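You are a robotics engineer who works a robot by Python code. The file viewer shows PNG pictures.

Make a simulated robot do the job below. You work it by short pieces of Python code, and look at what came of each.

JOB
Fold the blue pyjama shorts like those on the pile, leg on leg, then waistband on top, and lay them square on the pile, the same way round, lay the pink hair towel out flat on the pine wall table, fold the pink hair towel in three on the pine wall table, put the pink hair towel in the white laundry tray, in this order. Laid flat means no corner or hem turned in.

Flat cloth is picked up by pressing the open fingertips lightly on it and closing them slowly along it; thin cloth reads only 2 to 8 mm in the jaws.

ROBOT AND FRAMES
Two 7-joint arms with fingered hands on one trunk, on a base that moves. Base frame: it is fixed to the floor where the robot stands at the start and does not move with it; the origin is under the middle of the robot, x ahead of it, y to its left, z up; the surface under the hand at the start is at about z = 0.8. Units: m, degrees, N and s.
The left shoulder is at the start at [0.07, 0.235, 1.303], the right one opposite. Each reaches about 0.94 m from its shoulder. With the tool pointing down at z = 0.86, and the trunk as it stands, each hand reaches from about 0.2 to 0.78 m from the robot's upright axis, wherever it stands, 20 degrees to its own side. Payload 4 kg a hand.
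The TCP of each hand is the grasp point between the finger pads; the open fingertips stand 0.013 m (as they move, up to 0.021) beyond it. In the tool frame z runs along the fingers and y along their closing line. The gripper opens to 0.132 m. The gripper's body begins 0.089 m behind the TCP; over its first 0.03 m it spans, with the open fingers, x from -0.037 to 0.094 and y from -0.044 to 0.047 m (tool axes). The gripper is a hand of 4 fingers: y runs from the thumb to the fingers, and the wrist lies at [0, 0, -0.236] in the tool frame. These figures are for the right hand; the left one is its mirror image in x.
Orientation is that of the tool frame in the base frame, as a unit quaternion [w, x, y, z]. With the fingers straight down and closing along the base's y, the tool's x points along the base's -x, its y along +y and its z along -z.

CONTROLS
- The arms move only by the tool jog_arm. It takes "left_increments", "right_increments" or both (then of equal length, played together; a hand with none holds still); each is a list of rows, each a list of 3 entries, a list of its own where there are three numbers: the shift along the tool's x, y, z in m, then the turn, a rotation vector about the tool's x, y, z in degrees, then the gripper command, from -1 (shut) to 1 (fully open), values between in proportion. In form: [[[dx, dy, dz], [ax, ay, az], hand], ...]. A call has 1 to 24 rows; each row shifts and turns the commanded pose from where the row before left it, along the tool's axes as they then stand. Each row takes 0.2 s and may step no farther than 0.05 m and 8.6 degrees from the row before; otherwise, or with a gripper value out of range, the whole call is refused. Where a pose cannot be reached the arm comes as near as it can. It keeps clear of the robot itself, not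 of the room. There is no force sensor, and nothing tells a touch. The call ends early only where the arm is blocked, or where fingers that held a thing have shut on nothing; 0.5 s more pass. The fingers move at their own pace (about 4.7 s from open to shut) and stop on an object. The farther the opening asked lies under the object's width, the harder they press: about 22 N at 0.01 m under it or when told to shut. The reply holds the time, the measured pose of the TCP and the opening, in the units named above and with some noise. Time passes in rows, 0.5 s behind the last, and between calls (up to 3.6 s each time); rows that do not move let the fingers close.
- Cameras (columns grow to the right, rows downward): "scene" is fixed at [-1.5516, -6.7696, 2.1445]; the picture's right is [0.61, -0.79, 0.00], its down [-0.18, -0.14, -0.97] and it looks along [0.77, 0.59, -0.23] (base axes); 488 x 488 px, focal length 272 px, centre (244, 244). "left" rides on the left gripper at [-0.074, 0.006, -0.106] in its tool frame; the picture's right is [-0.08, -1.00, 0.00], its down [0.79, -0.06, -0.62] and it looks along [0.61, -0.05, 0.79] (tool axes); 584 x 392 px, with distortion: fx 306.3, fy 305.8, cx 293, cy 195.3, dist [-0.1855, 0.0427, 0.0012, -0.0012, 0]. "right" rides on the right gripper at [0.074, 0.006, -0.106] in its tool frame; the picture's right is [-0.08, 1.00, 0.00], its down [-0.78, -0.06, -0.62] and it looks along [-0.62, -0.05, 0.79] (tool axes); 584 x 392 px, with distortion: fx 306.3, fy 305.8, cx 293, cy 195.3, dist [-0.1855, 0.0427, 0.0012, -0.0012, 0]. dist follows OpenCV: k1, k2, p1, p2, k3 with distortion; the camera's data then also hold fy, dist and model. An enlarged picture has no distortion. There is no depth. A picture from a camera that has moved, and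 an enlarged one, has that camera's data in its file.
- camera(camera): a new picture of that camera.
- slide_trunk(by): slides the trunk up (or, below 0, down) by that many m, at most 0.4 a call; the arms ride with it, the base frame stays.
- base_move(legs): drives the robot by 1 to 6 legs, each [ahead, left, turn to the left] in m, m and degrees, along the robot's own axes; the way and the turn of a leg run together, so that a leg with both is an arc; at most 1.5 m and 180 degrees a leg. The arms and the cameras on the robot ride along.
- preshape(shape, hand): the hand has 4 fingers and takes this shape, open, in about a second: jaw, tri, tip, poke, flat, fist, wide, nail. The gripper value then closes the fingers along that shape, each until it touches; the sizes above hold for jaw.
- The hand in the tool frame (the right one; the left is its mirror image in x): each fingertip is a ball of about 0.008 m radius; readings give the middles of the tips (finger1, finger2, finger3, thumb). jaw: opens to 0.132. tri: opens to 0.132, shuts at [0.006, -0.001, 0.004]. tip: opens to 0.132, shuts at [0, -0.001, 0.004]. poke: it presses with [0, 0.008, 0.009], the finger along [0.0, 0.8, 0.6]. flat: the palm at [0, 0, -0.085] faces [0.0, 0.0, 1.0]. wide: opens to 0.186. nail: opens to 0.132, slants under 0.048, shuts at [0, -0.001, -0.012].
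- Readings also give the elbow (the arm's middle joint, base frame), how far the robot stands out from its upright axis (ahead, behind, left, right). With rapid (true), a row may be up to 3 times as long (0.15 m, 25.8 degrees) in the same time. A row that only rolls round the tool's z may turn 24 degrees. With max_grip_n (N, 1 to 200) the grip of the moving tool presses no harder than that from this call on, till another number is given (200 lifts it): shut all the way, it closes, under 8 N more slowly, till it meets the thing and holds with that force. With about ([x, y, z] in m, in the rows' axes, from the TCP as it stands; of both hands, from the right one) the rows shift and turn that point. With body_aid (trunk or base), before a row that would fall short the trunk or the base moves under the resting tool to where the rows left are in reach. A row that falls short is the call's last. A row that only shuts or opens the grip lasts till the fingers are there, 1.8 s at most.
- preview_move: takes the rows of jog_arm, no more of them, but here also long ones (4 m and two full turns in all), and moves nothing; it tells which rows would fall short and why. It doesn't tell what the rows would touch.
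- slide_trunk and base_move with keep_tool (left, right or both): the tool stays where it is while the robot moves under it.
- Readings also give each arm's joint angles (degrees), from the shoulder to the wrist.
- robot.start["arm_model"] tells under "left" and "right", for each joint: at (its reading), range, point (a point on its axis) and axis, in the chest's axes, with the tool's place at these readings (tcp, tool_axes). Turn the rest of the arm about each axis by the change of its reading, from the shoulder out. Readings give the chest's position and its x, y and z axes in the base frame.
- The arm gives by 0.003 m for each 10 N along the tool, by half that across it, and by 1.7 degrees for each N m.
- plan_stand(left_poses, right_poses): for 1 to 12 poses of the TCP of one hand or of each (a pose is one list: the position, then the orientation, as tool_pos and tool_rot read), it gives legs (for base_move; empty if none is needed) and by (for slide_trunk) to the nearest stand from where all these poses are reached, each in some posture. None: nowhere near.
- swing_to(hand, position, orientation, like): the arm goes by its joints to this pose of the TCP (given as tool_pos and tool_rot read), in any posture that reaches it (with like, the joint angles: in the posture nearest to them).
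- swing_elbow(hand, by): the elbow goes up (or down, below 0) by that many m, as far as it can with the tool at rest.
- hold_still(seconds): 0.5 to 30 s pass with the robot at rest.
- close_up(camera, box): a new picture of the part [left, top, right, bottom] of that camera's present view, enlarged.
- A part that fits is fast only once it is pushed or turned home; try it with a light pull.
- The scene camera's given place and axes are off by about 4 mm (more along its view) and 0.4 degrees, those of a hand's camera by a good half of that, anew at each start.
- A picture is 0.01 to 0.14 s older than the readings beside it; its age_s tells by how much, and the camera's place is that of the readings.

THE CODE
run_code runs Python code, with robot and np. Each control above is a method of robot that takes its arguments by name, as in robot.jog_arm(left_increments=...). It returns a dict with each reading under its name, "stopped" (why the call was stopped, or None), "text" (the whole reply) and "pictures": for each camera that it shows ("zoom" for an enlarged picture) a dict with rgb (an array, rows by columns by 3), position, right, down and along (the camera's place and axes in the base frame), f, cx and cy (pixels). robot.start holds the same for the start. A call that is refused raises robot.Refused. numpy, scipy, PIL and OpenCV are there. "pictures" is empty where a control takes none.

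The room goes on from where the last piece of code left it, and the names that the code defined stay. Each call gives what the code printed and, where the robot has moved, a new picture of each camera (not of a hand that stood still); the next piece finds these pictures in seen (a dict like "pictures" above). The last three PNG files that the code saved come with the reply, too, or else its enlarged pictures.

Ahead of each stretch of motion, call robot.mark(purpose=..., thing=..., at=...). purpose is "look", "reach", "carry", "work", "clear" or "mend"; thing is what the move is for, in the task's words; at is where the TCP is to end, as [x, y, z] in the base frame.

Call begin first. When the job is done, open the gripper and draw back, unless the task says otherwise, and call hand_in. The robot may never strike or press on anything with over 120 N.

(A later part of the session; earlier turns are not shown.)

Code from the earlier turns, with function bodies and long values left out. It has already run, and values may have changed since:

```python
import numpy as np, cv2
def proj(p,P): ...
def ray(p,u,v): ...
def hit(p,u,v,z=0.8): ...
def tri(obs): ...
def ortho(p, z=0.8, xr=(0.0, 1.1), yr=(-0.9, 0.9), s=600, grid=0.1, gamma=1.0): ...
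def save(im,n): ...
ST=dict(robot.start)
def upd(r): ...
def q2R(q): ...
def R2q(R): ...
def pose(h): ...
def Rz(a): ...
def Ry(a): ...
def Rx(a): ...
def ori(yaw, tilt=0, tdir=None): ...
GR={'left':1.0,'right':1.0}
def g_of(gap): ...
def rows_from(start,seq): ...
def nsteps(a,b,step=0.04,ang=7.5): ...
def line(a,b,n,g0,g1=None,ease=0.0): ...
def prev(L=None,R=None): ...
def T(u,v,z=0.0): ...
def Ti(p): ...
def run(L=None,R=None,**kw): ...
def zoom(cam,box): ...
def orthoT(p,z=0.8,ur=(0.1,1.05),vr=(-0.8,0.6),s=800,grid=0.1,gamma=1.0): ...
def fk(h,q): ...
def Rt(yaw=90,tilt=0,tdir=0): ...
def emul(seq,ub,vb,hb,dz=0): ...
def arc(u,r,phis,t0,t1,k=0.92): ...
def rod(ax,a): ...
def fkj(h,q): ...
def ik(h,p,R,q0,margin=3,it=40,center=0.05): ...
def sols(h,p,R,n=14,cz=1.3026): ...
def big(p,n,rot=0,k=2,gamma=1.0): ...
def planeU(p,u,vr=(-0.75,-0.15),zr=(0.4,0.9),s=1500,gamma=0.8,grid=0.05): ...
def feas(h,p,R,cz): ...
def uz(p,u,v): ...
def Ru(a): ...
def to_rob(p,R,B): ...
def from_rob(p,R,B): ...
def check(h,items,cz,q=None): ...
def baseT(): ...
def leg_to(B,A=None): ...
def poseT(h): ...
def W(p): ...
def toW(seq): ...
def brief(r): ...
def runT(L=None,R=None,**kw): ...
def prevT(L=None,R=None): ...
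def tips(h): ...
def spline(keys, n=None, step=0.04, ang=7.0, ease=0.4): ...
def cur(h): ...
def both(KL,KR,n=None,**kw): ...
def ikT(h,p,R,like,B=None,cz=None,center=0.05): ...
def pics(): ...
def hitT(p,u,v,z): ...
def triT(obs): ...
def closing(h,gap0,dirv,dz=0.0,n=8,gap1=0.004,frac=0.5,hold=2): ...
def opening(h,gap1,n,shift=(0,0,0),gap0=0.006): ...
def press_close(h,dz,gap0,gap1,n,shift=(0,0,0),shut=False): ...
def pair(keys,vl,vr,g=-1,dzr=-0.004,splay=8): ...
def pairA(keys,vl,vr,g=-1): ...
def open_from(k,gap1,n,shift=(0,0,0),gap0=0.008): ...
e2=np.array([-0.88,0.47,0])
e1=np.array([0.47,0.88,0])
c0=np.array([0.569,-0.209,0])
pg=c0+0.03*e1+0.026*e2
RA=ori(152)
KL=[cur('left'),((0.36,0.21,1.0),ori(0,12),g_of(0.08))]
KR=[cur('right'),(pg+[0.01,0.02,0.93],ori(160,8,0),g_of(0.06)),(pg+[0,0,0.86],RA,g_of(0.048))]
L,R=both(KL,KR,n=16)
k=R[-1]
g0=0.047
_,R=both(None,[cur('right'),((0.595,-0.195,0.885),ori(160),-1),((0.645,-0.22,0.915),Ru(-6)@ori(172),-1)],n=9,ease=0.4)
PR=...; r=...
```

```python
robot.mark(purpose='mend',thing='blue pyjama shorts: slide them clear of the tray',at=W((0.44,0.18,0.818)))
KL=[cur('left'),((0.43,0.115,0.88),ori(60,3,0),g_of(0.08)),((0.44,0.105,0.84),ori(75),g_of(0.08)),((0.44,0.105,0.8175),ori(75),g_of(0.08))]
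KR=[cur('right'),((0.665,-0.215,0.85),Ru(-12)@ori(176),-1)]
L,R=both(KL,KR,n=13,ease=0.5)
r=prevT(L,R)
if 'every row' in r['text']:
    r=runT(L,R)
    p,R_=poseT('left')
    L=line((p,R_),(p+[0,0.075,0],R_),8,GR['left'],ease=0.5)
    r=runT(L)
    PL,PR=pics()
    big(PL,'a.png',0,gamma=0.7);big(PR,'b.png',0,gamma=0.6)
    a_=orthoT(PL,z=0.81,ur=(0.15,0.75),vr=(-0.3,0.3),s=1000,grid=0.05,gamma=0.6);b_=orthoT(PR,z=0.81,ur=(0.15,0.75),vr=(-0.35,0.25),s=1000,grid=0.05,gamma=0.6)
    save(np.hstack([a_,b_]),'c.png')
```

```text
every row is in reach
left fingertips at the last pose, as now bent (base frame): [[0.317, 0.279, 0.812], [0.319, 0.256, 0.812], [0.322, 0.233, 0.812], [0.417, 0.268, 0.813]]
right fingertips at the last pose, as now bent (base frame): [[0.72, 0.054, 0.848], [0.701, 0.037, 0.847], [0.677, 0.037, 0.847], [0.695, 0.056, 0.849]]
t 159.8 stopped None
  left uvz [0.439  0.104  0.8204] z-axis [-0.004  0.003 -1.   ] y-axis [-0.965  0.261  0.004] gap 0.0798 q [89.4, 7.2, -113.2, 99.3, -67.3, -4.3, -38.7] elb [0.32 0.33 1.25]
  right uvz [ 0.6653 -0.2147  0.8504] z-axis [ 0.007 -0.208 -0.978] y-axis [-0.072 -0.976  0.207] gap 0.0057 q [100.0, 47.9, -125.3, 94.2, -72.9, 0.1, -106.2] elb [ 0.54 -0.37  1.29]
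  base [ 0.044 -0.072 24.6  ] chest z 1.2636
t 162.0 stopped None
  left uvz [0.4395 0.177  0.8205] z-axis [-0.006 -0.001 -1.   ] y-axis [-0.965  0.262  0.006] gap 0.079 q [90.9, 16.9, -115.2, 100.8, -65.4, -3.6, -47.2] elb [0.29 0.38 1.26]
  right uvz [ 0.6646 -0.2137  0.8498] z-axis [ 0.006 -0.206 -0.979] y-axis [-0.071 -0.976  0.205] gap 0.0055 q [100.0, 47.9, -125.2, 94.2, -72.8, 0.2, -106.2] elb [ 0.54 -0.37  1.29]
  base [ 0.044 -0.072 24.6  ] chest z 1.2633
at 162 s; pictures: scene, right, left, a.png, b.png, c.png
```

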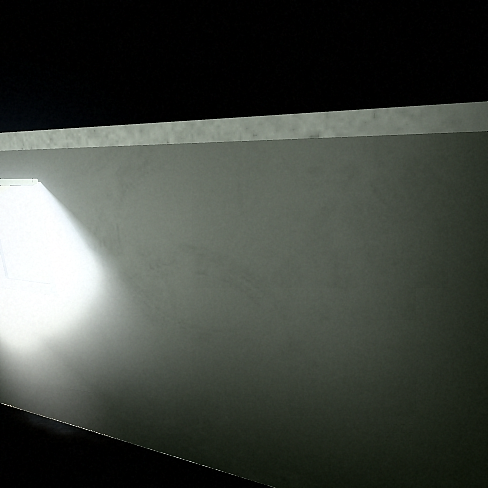

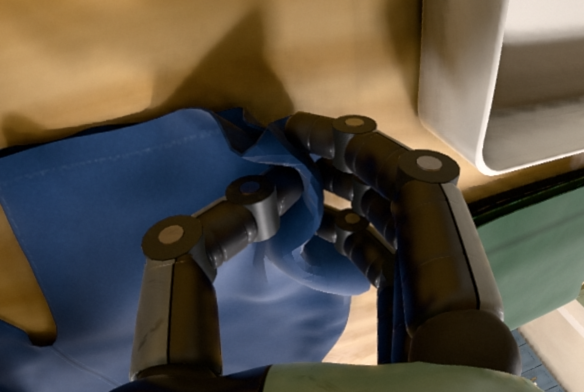

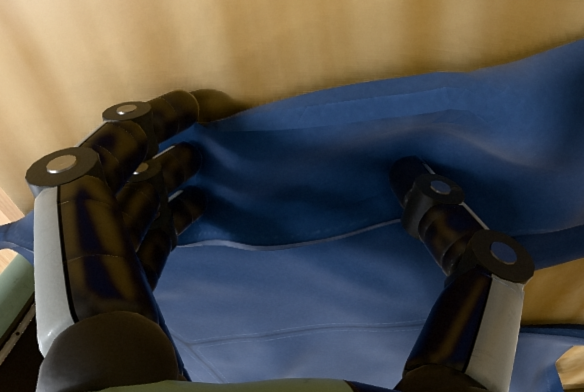

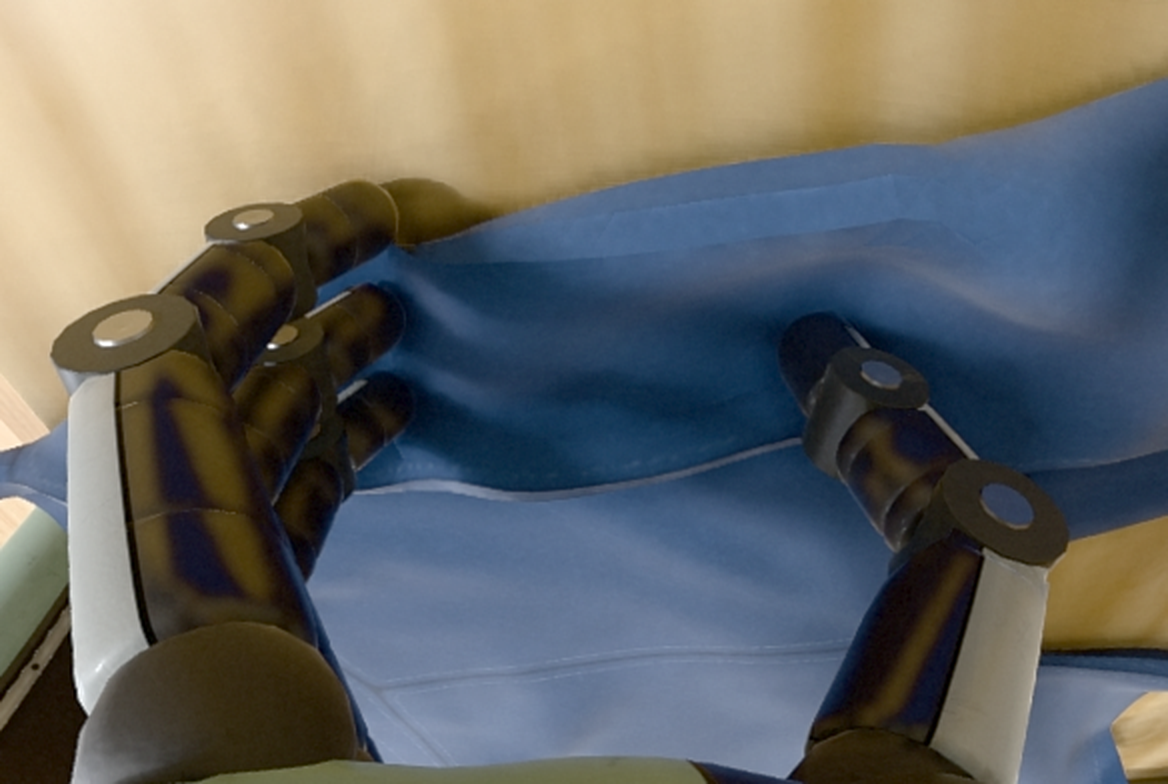

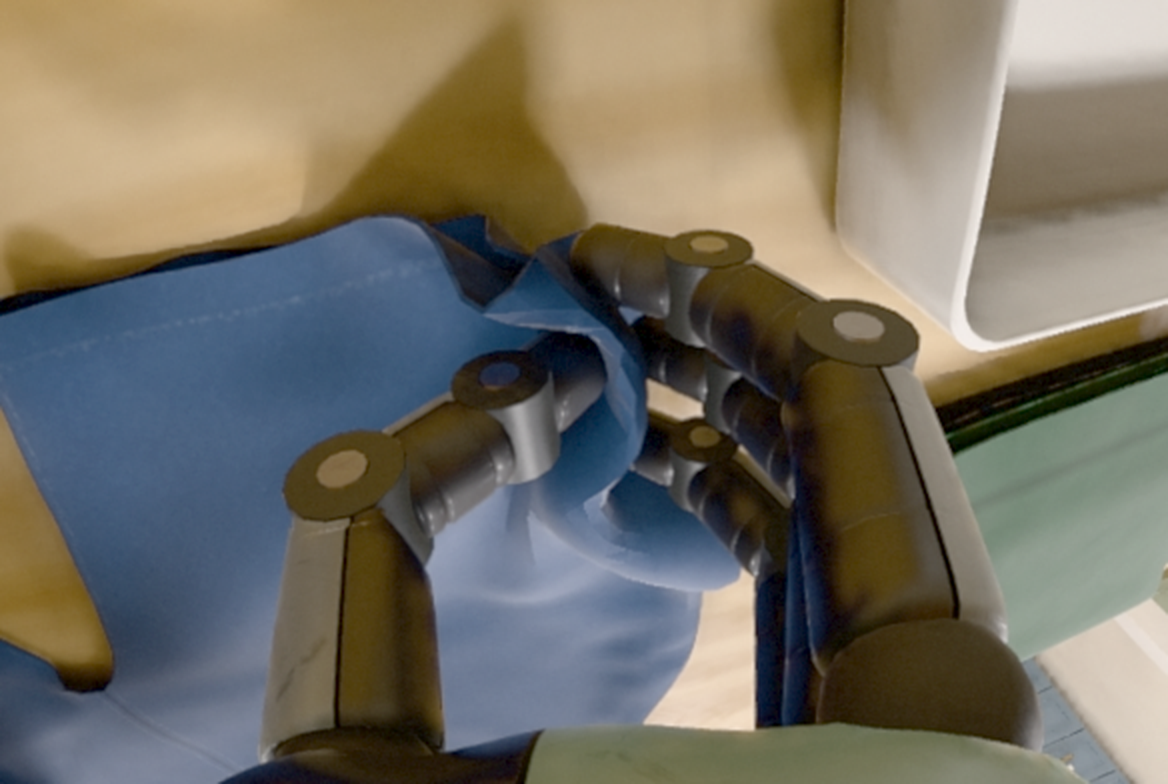

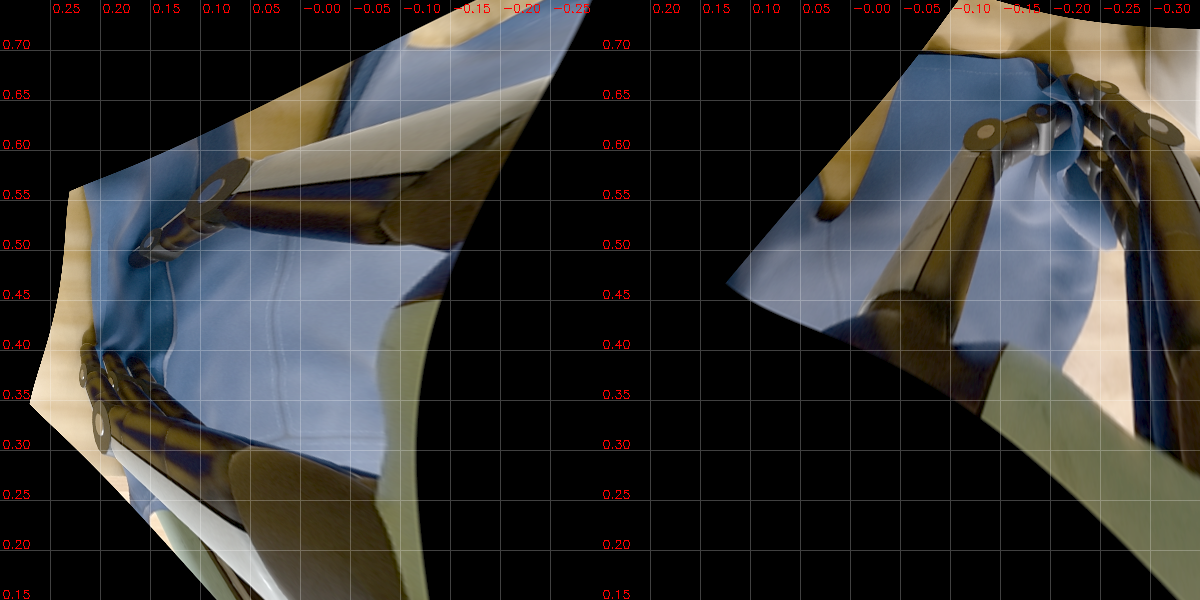

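```python
PL,PR=pics()
print(poseT('left'),poseT('right'),baseT())
```

```text
(array([0.43952578, 0.17704228, 0.8205    ]), array([[-2.62029188e-01, -9.65039631e-01, -6.26215687e-03],
       [-9.65056744e-01,  2.62039523e-01, -8.76697403e-04],
       [ 2.48698034e-03,  5.81361642e-03, -9.99980008e-01]])) (array([ 0.66462813, -0.21373763,  0.8498    ]), array([[ 0.9974333 , -0.07138702,  0.00554041],
       [-0.06872738, -0.97622659, -0.20556795],
       [ 0.02008358,  0.20465954, -0.97862716]])) [ 0.04389017 -0.07209093 24.6       ]
at 162 s; pictures: none, as the robot has not moved
```

```python
big(PL,'a.png',gamma=0.7);big(PR,'b.png',gamma=0.7)
A=orthoT(PL,0.808,(0.15,0.9),(-0.4,0.45),900,0.05,0.7);B=orthoT(PR,0.808,(0.15,0.9),(-0.4,0.45),900,0.05,0.7)
save(np.hstack([A,B]),'c.png')
print(tips('left'),tips('right'))
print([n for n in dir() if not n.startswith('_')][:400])
```

```text
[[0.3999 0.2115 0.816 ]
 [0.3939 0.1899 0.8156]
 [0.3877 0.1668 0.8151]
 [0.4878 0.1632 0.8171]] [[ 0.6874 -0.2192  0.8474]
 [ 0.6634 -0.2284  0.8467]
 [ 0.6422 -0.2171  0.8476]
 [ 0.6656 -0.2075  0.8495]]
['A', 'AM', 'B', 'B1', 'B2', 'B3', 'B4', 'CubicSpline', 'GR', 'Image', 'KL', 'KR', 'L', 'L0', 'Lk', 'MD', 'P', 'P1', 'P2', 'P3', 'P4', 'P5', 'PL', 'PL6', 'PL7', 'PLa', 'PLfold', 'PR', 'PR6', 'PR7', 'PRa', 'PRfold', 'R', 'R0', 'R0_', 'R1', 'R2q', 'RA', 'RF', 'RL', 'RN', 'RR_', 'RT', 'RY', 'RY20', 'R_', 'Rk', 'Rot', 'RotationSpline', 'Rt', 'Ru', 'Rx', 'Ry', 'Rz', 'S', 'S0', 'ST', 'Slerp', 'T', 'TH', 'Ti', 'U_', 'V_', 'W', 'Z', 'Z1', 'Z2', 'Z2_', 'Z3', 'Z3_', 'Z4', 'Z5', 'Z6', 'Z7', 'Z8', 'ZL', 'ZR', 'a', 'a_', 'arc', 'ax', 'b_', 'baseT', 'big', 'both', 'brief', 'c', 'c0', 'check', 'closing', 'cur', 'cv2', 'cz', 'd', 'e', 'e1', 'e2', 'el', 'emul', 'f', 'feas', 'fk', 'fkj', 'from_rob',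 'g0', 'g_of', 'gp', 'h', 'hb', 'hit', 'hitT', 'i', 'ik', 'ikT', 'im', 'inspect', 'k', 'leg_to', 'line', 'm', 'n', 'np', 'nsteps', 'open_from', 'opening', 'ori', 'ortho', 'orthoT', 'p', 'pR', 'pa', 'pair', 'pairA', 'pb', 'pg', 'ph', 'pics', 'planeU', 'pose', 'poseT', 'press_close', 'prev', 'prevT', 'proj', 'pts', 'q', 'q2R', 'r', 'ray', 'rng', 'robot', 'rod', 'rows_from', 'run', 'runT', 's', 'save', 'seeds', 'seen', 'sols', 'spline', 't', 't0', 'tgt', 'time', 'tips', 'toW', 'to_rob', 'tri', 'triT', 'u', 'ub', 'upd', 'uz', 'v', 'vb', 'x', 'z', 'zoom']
at 162 s; pictures: a.png, b.png, c.png
```

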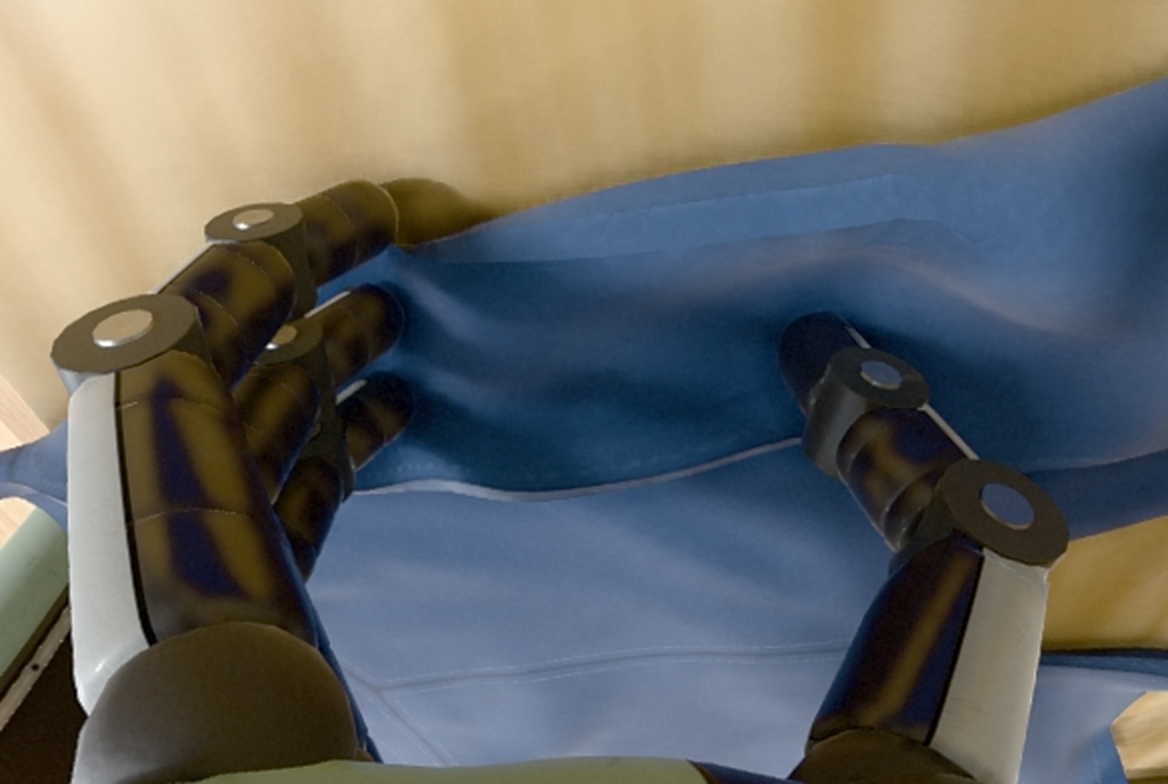

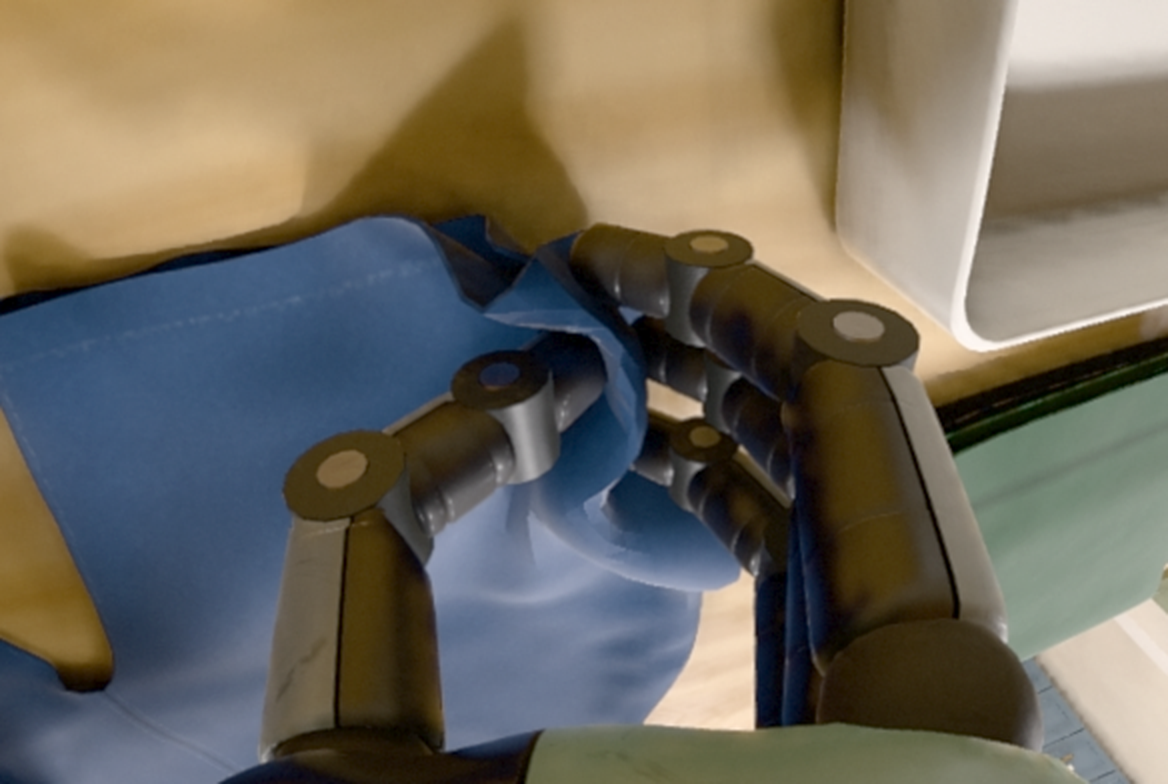

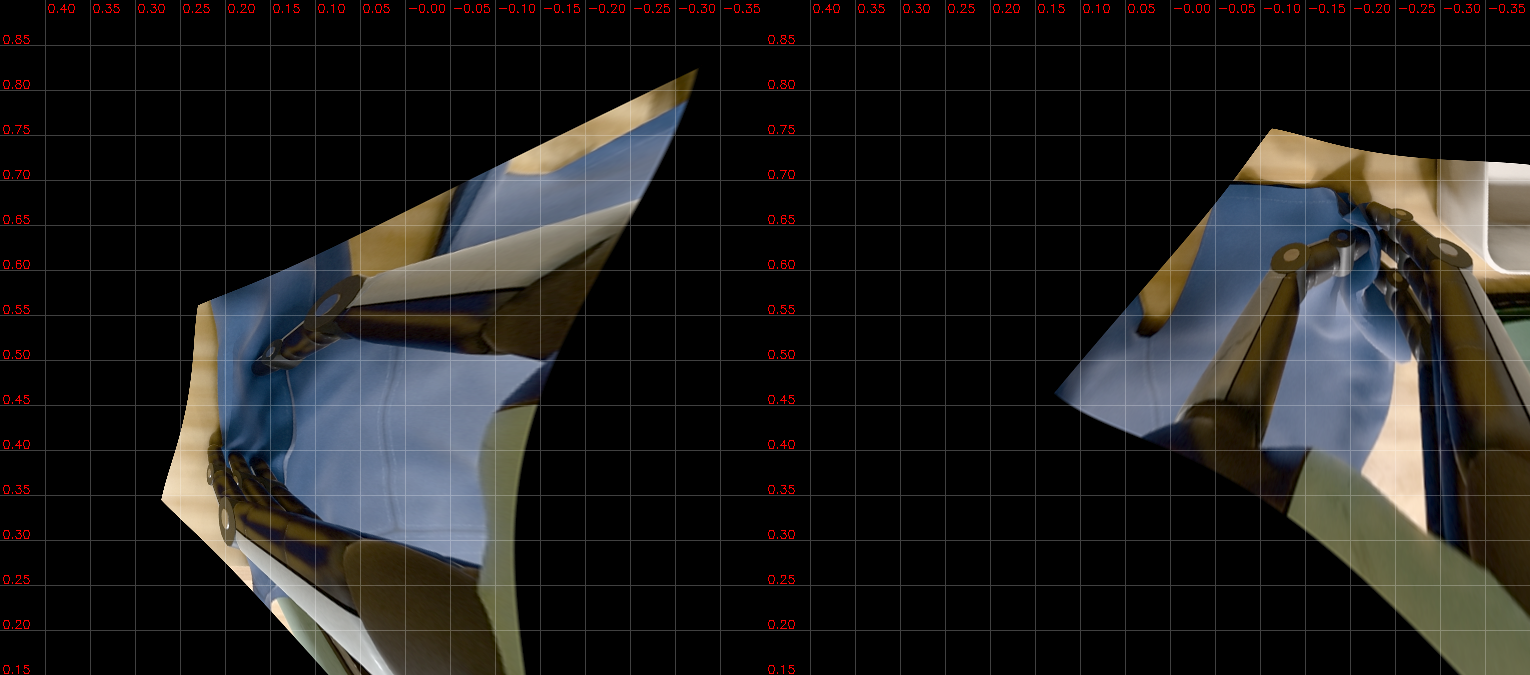

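```python
Z=zoom('right',[170,70,420,320]);big(Z,'a.png',gamma=0.6)
Z=zoom('left',[380,170,584,392]);big(Z,'b.png',gamma=0.6)
```

```text
at 162 s; pictures: a.png, b.png
```

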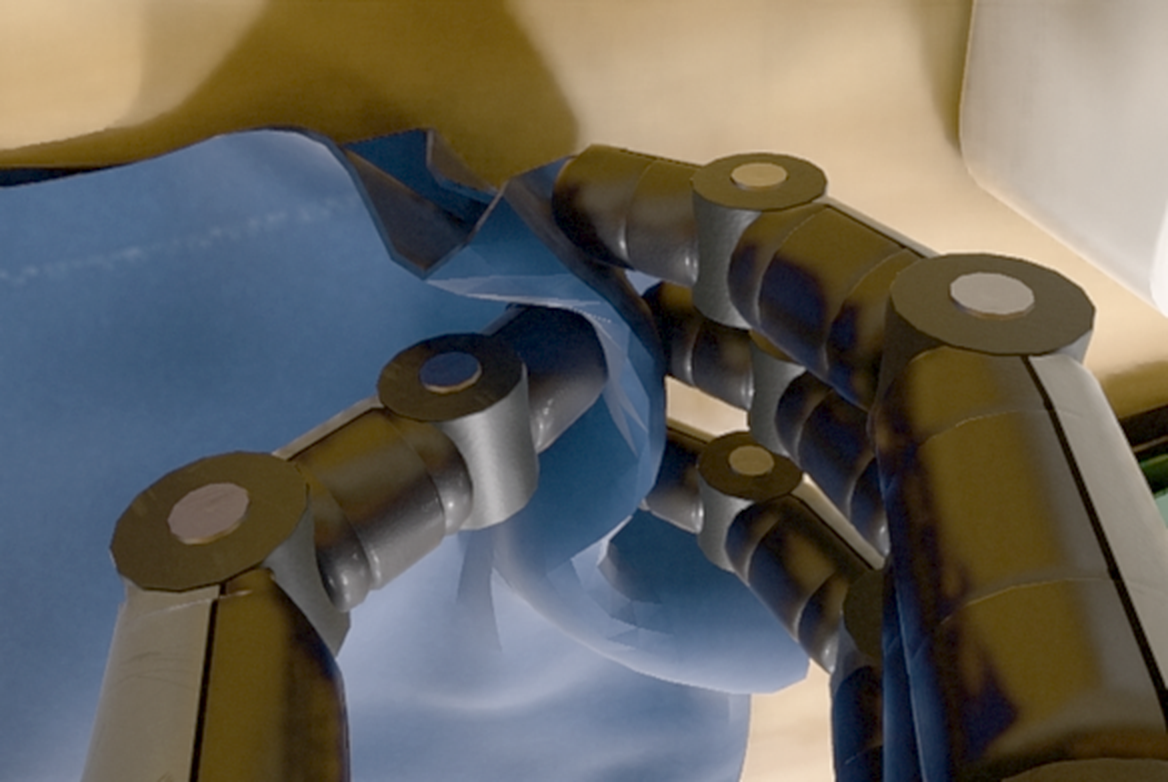

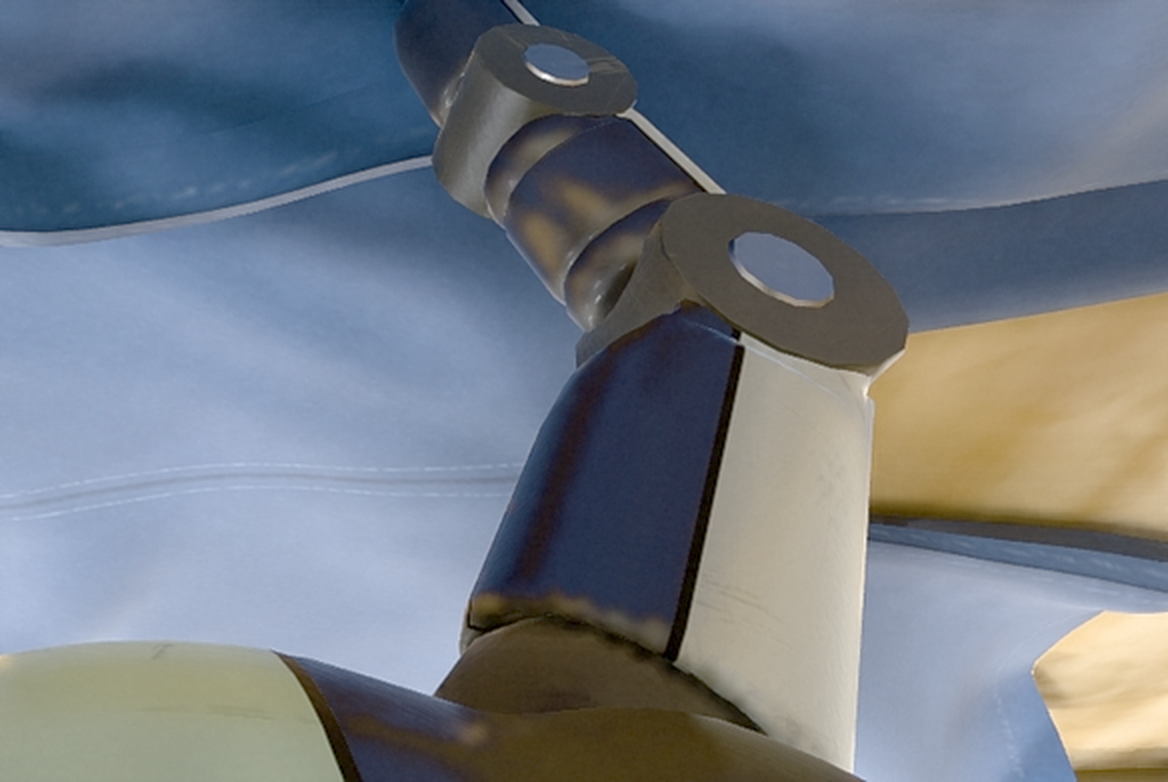

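```python
robot.mark(purpose='mend',thing='blue pyjama shorts',at=W((0.44,0.12,0.816)))
pl,Rl,gl=cur('left');pr,Rr,gr=cur('right')
KL=[cur('left'),((0.44,0.165,0.842),Rl,g_of(0.09)),((0.44,0.08,0.842),Rl,g_of(0.10)),((0.44,0.062,0.826),Rl,g_of(0.10))]
L1,_=both(KL,None,n=6)
L1+= [(np.array((0.44,0.062,0.819)),Rl,g_of(0.10)),(np.array((0.44,0.062,0.8155)),Rl,g_of(0.10))]
R1_=[cur('right')]*len(L1)
L2=line(((0.44,0.062,0.8155),Rl),((0.44,0.12,0.8155),Rl),7,g_of(0.10),ease=0.6)
R2=line((pr,Rr),(pr+[0,0.058,-0.005],Rr),7,-1,ease=0.6)
r=prevT(L1+L2,R1_+R2);print(r['text'][:300])
if 'every row' in r['text']:
    r=runT(L1+L2,R1_+R2);brief(r)
    PL,PR=pics()
    big(PL,'a.png',gamma=0.7);big(PR,'b.png',gamma=0.7)
    A=orthoT(PL,0.808,(0.15,0.9),(-0.4,0.45),900,0.05,0.7);B=orthoT(PR,0.808,(0.15,0.9),(-0.4,0.45),900,0.05,0.7)
    save(np.hstack([A,B]),'c.png')
```

```text
every row is in reach
left fingertips at the last pose, as now bent (base frame): [[0.311, 0.296, 0.807], [0.313, 0.273, 0.807], [0.316, 0.25, 0.807], [0.41, 0.285, 0.809]]
right fingertips at the last pose, as now bent (base frame): [[0.698, 0.107, 0.843], [0.679, 0.09, 0.842], [0.655, 0.092, 0.842], [0.673, 0.11, 0.844]]
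every row is in reach
left fingertips at the last pose, as now bent (base frame): [[0.311, 0.296, 0.807], [0.313, 0.273, 0.807], [0.316, 0.25, 0.807], [0.41, 0.285, 0.809]]
right fingertips at the last pose, as now bent (base frame): [[0.698, 0.107, 0.843], [0.679, 0.09, 0.842], [0.655, 0.092, 0.842
t 166.4 stopped None
  left uvz [0.4407 0.1192 0.818 ] z-axis [-0.004 -0.002 -1.   ] y-axis [-0.965  0.262  0.003] gap 0.1003 q [89.5, 9.5, -113.8, 99.5, -66.3, -4.3, -40.9] elb [0.31 0.34 1.25]
  right uvz [ 0.6647 -0.1567  0.8446] z-axis [ 0.007 -0.206 -0.979] y-axis [-0.072 -0.976  0.205] gap 0.0055 q [97.2, 39.6, -122.6, 89.7, -73.3, 1.9, -101.9] elb [ 0.55 -0.32  1.28]
  base [ 0.044 -0.072 24.6  ] chest z 1.2637
t 166.4 stopped None
  left uvz [0.4407 0.1192 0.818 ] z-axis [-0.004 -0.002 -1.   ] y-axis [-0.965  0.262  0.003] gap 0.1003 q [89.5, 9.5, -113.8, 99.5, -66.3, -4.3, -40.9] elb [0.31 0.34 1.25]
  right uvz [ 0.6647 -0.1567  0.8446] z-axis [ 0.007 -0.206 -0.979] y-axis [-0.072 -0.976  0.205] gap 0.0055 q [97.2, 39.6, -122.6, 89.7, -73.3, 1.9, -101.9] elb [ 0.55 -0.32  1.28]
  base [ 0.044 -0.072 24.6  ] chest z 1.2637
at 167 s; pictures: scene, right, left, a.png, b.png, c.png
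```

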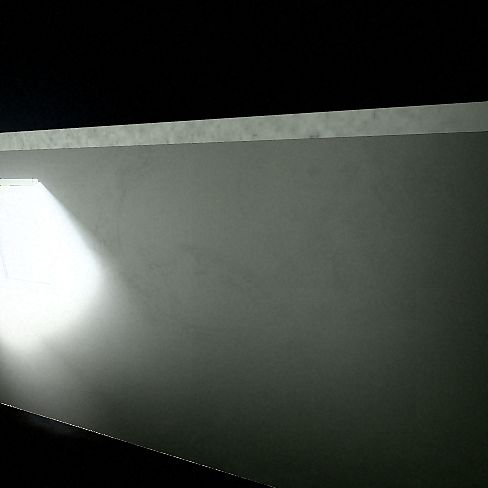

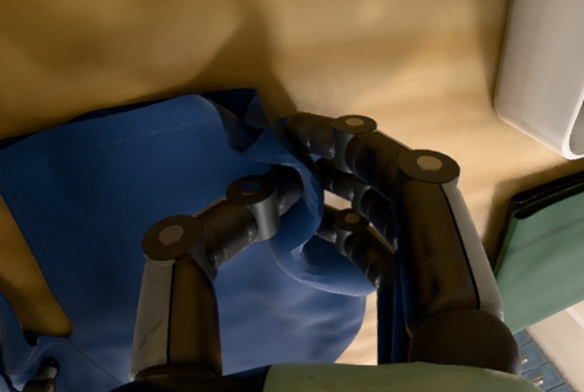

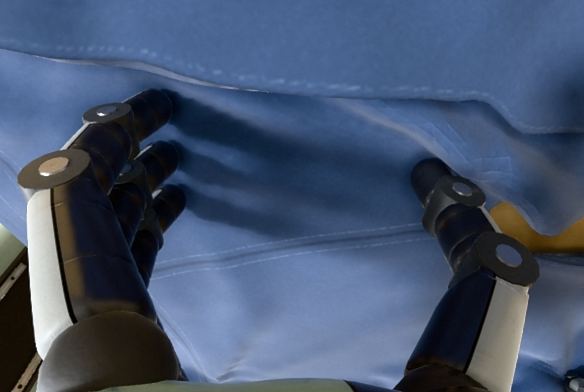

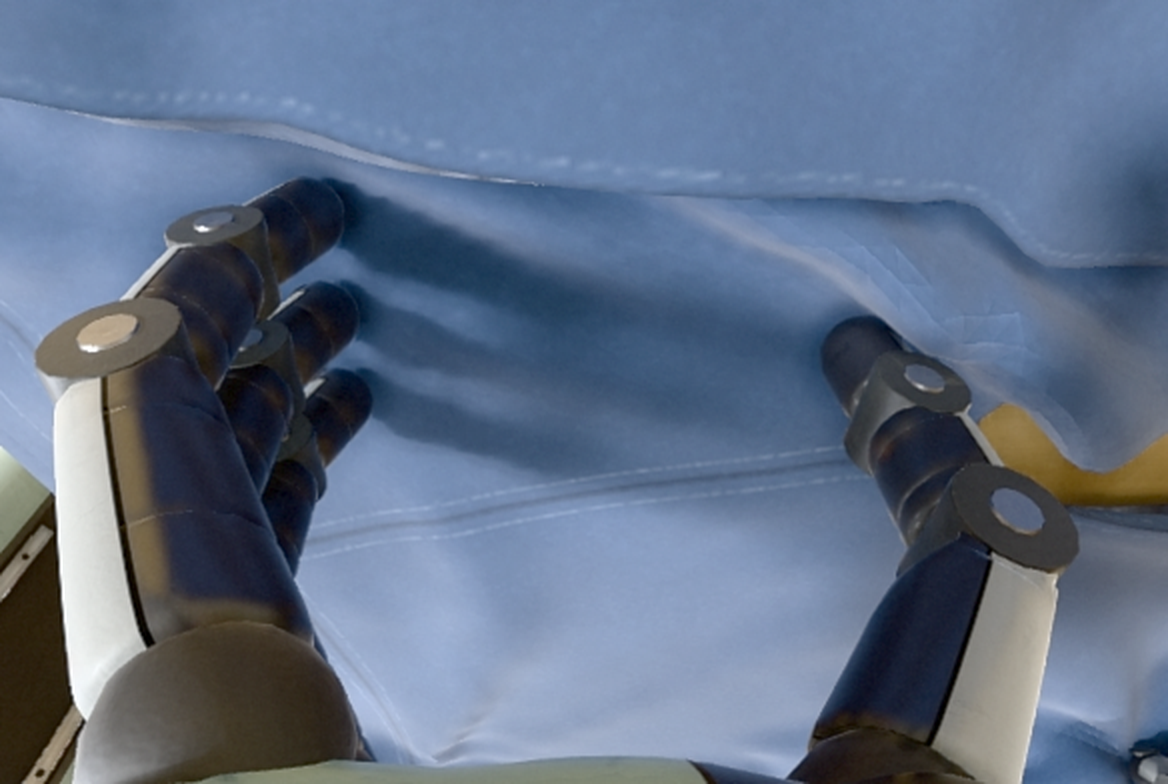

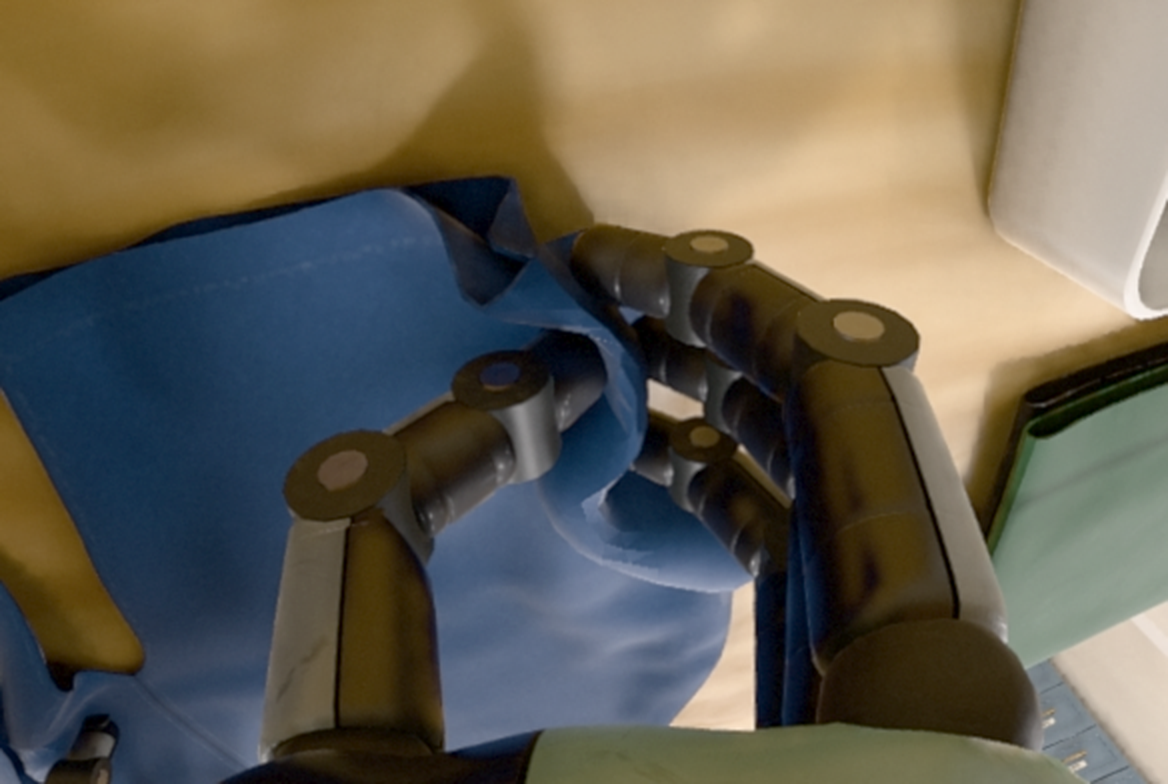

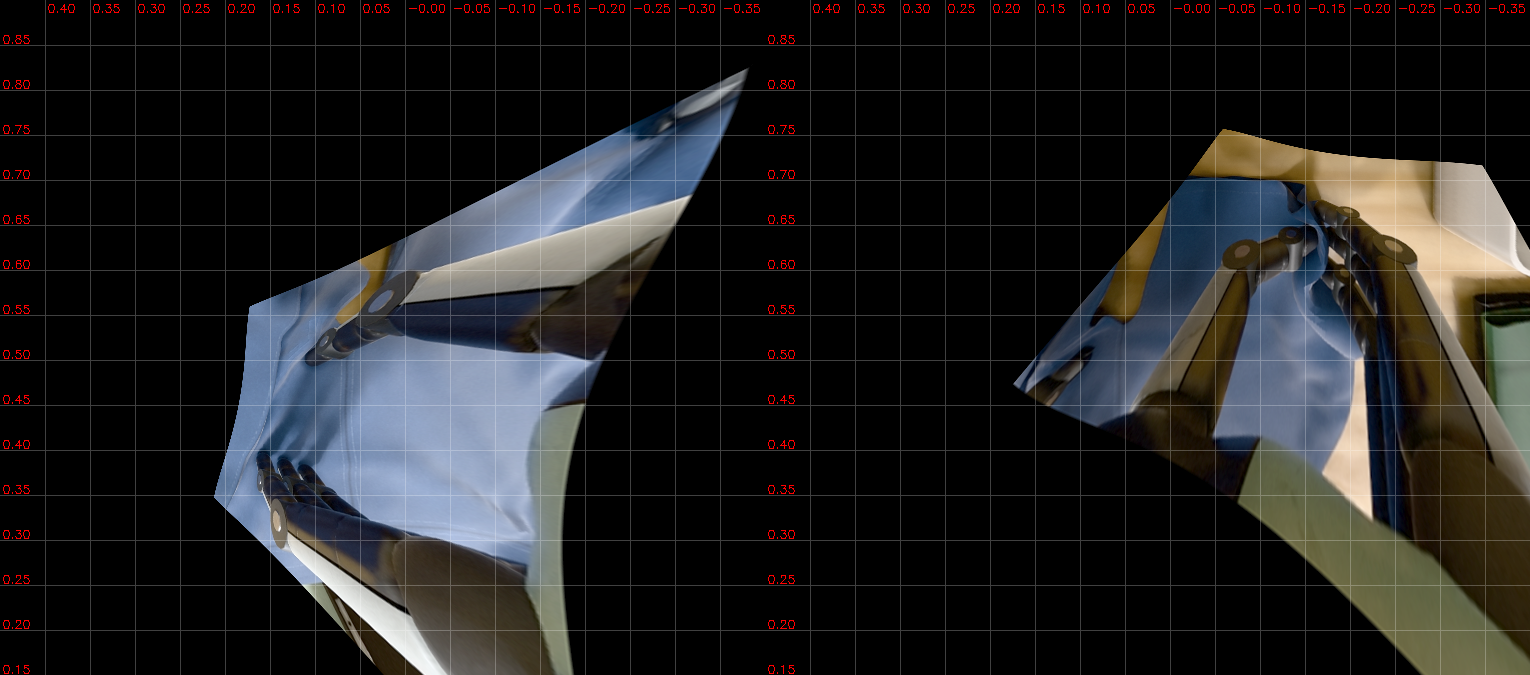

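```python
robot.mark(purpose='clear',thing='blue pyjama shorts',at=W((0.60,-0.14,1.0)))
pr,Rr,gr=cur('right')
k1=(np.array((0.672,-0.172,0.832)),Ru(-5)@ori(178),-1)
_,Ra=both(None,[cur('right'),k1],n=3)
Rb=open_from(k1,0.10,8,shift=(0,-0.042,0.004))
k2=Rb[-1]
_,Rc=both(None,[k2,((0.668,-0.212,0.88),ori(180,5,0),g_of(0.10)),((0.62,-0.16,1.02),ori(180,22,0),g_of(0.10))],n=8)
r=prevT(None,Ra+Rb+Rc);print(r['text'][:100])
if 'every row' in r['text']:
    r=runT(None,Ra+Rb+Rc);brief(r)
    PL,PR=pics()
    big(PR,'b.png',gamma=0.7)
    B=orthoT(PR,0.808,(0.15,0.9),(-0.4,0.45),1100,0.05,0.7)
    save(B,'c.png')
```

```text
every row is in reach
right fingertips at the last pose, as now bent (base frame): [[0.658, 0.09, 1.026], [0.643, 0.073, 1.015], [0.618, 0.073, 1.009], [0.633, 0.09, 1.02]]
every row is in reach
right fingertips at the last pose, as now bent (base frame): [[0.658, 0.09, 1.
t 170.8 stopped None
  left uvz [0.4408 0.1198 0.8184] z-axis [-0.002 -0.001 -1.   ] y-axis [-0.965  0.261  0.001] gap 0.0998 q [89.4, 9.5, -113.8, 99.3, -66.3, -4.2, -41.0] elb [0.31 0.34 1.25]
  right uvz [ 0.62   -0.1597  1.0206] z-axis [ 0.371 -0.004 -0.929] y-axis [ 0.    -1.     0.004] gap 0.0992 q [126.6, 57.3, -123.6, 130.8, -78.1, -8.8, -85.9] elb [ 0.49 -0.43  1.38]
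  base [ 0.044 -0.072 24.6  ] chest z 1.2638
t 170.8 stopped None
  left uvz [0.4408 0.1198 0.8184] z-axis [-0.002 -0.001 -1.   ] y-axis [-0.965  0.261  0.001] gap 0.0998 q [89.4, 9.5, -113.8, 99.3, -66.3, -4.2, -41.0] elb [0.31 0.34 1.25]
  right uvz [ 0.62   -0.1597  1.0206] z-axis [ 0.371 -0.004 -0.929] y-axis [ 0.    -1.     0.004] gap 0.0992 q [126.6, 57.3, -123.6, 130.8, -78.1, -8.8, -85.9] elb [ 0.49 -0.43  1.38]
  base [ 0.044 -0.072 24.6  ] chest z 1.2638
at 171 s; pictures: scene, right, b.png, c.png
```

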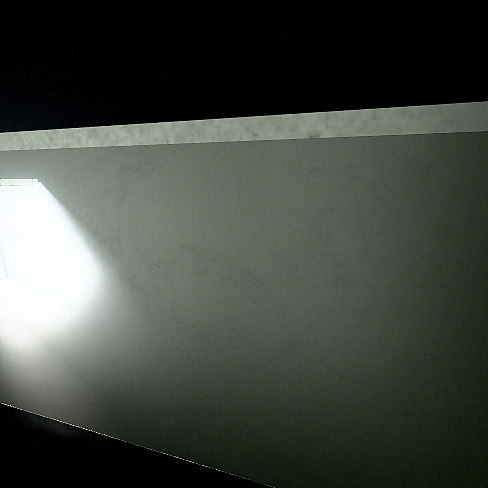

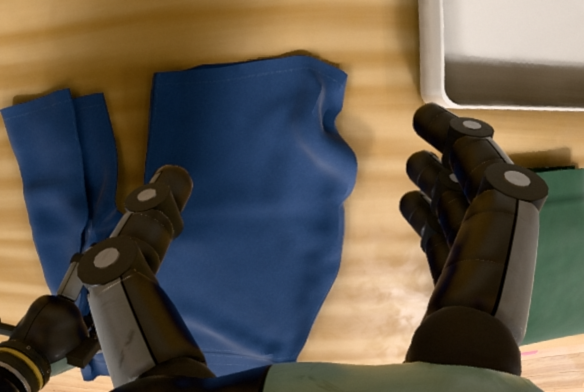

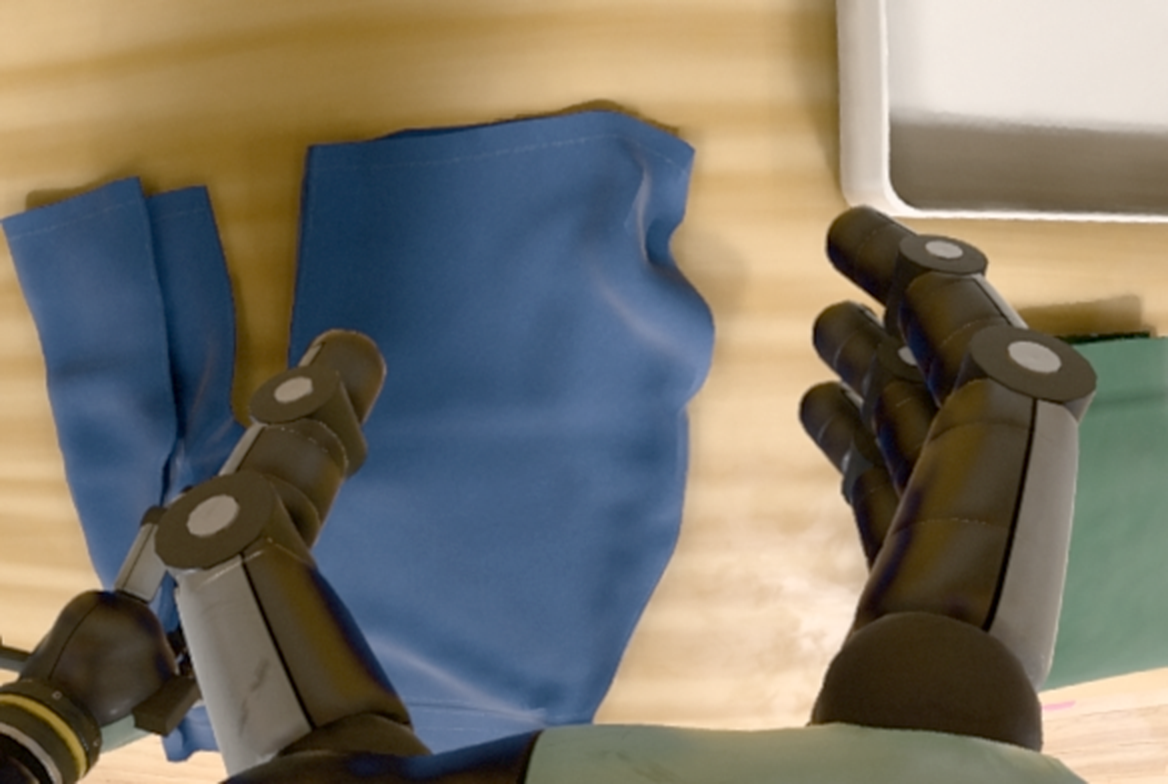

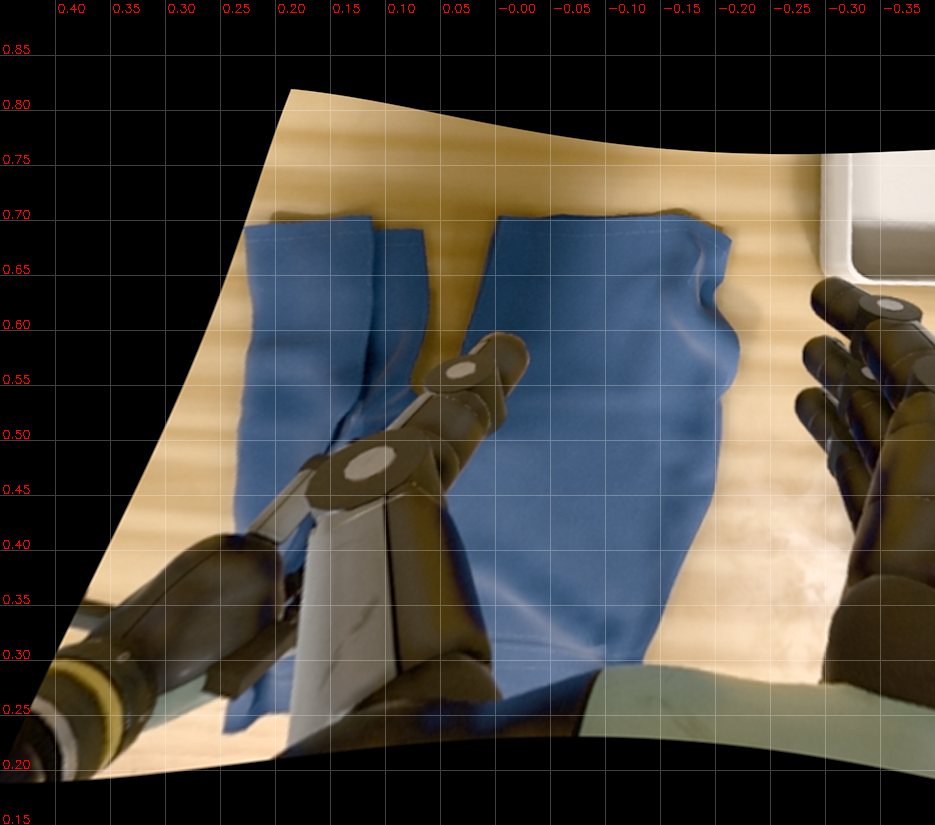

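```python
Z=zoom('right',[250,30,400,230]);big(Z,'a.png',gamma=0.55)
Z=zoom('right',[0,60,180,300]);big(Z,'b.png',gamma=0.55)
Z=zoom('right',[150,200,400,380]);big(Z,'c.png',gamma=0.55)
```

```text
at 171 s; pictures: a.png, b.png, c.png
```

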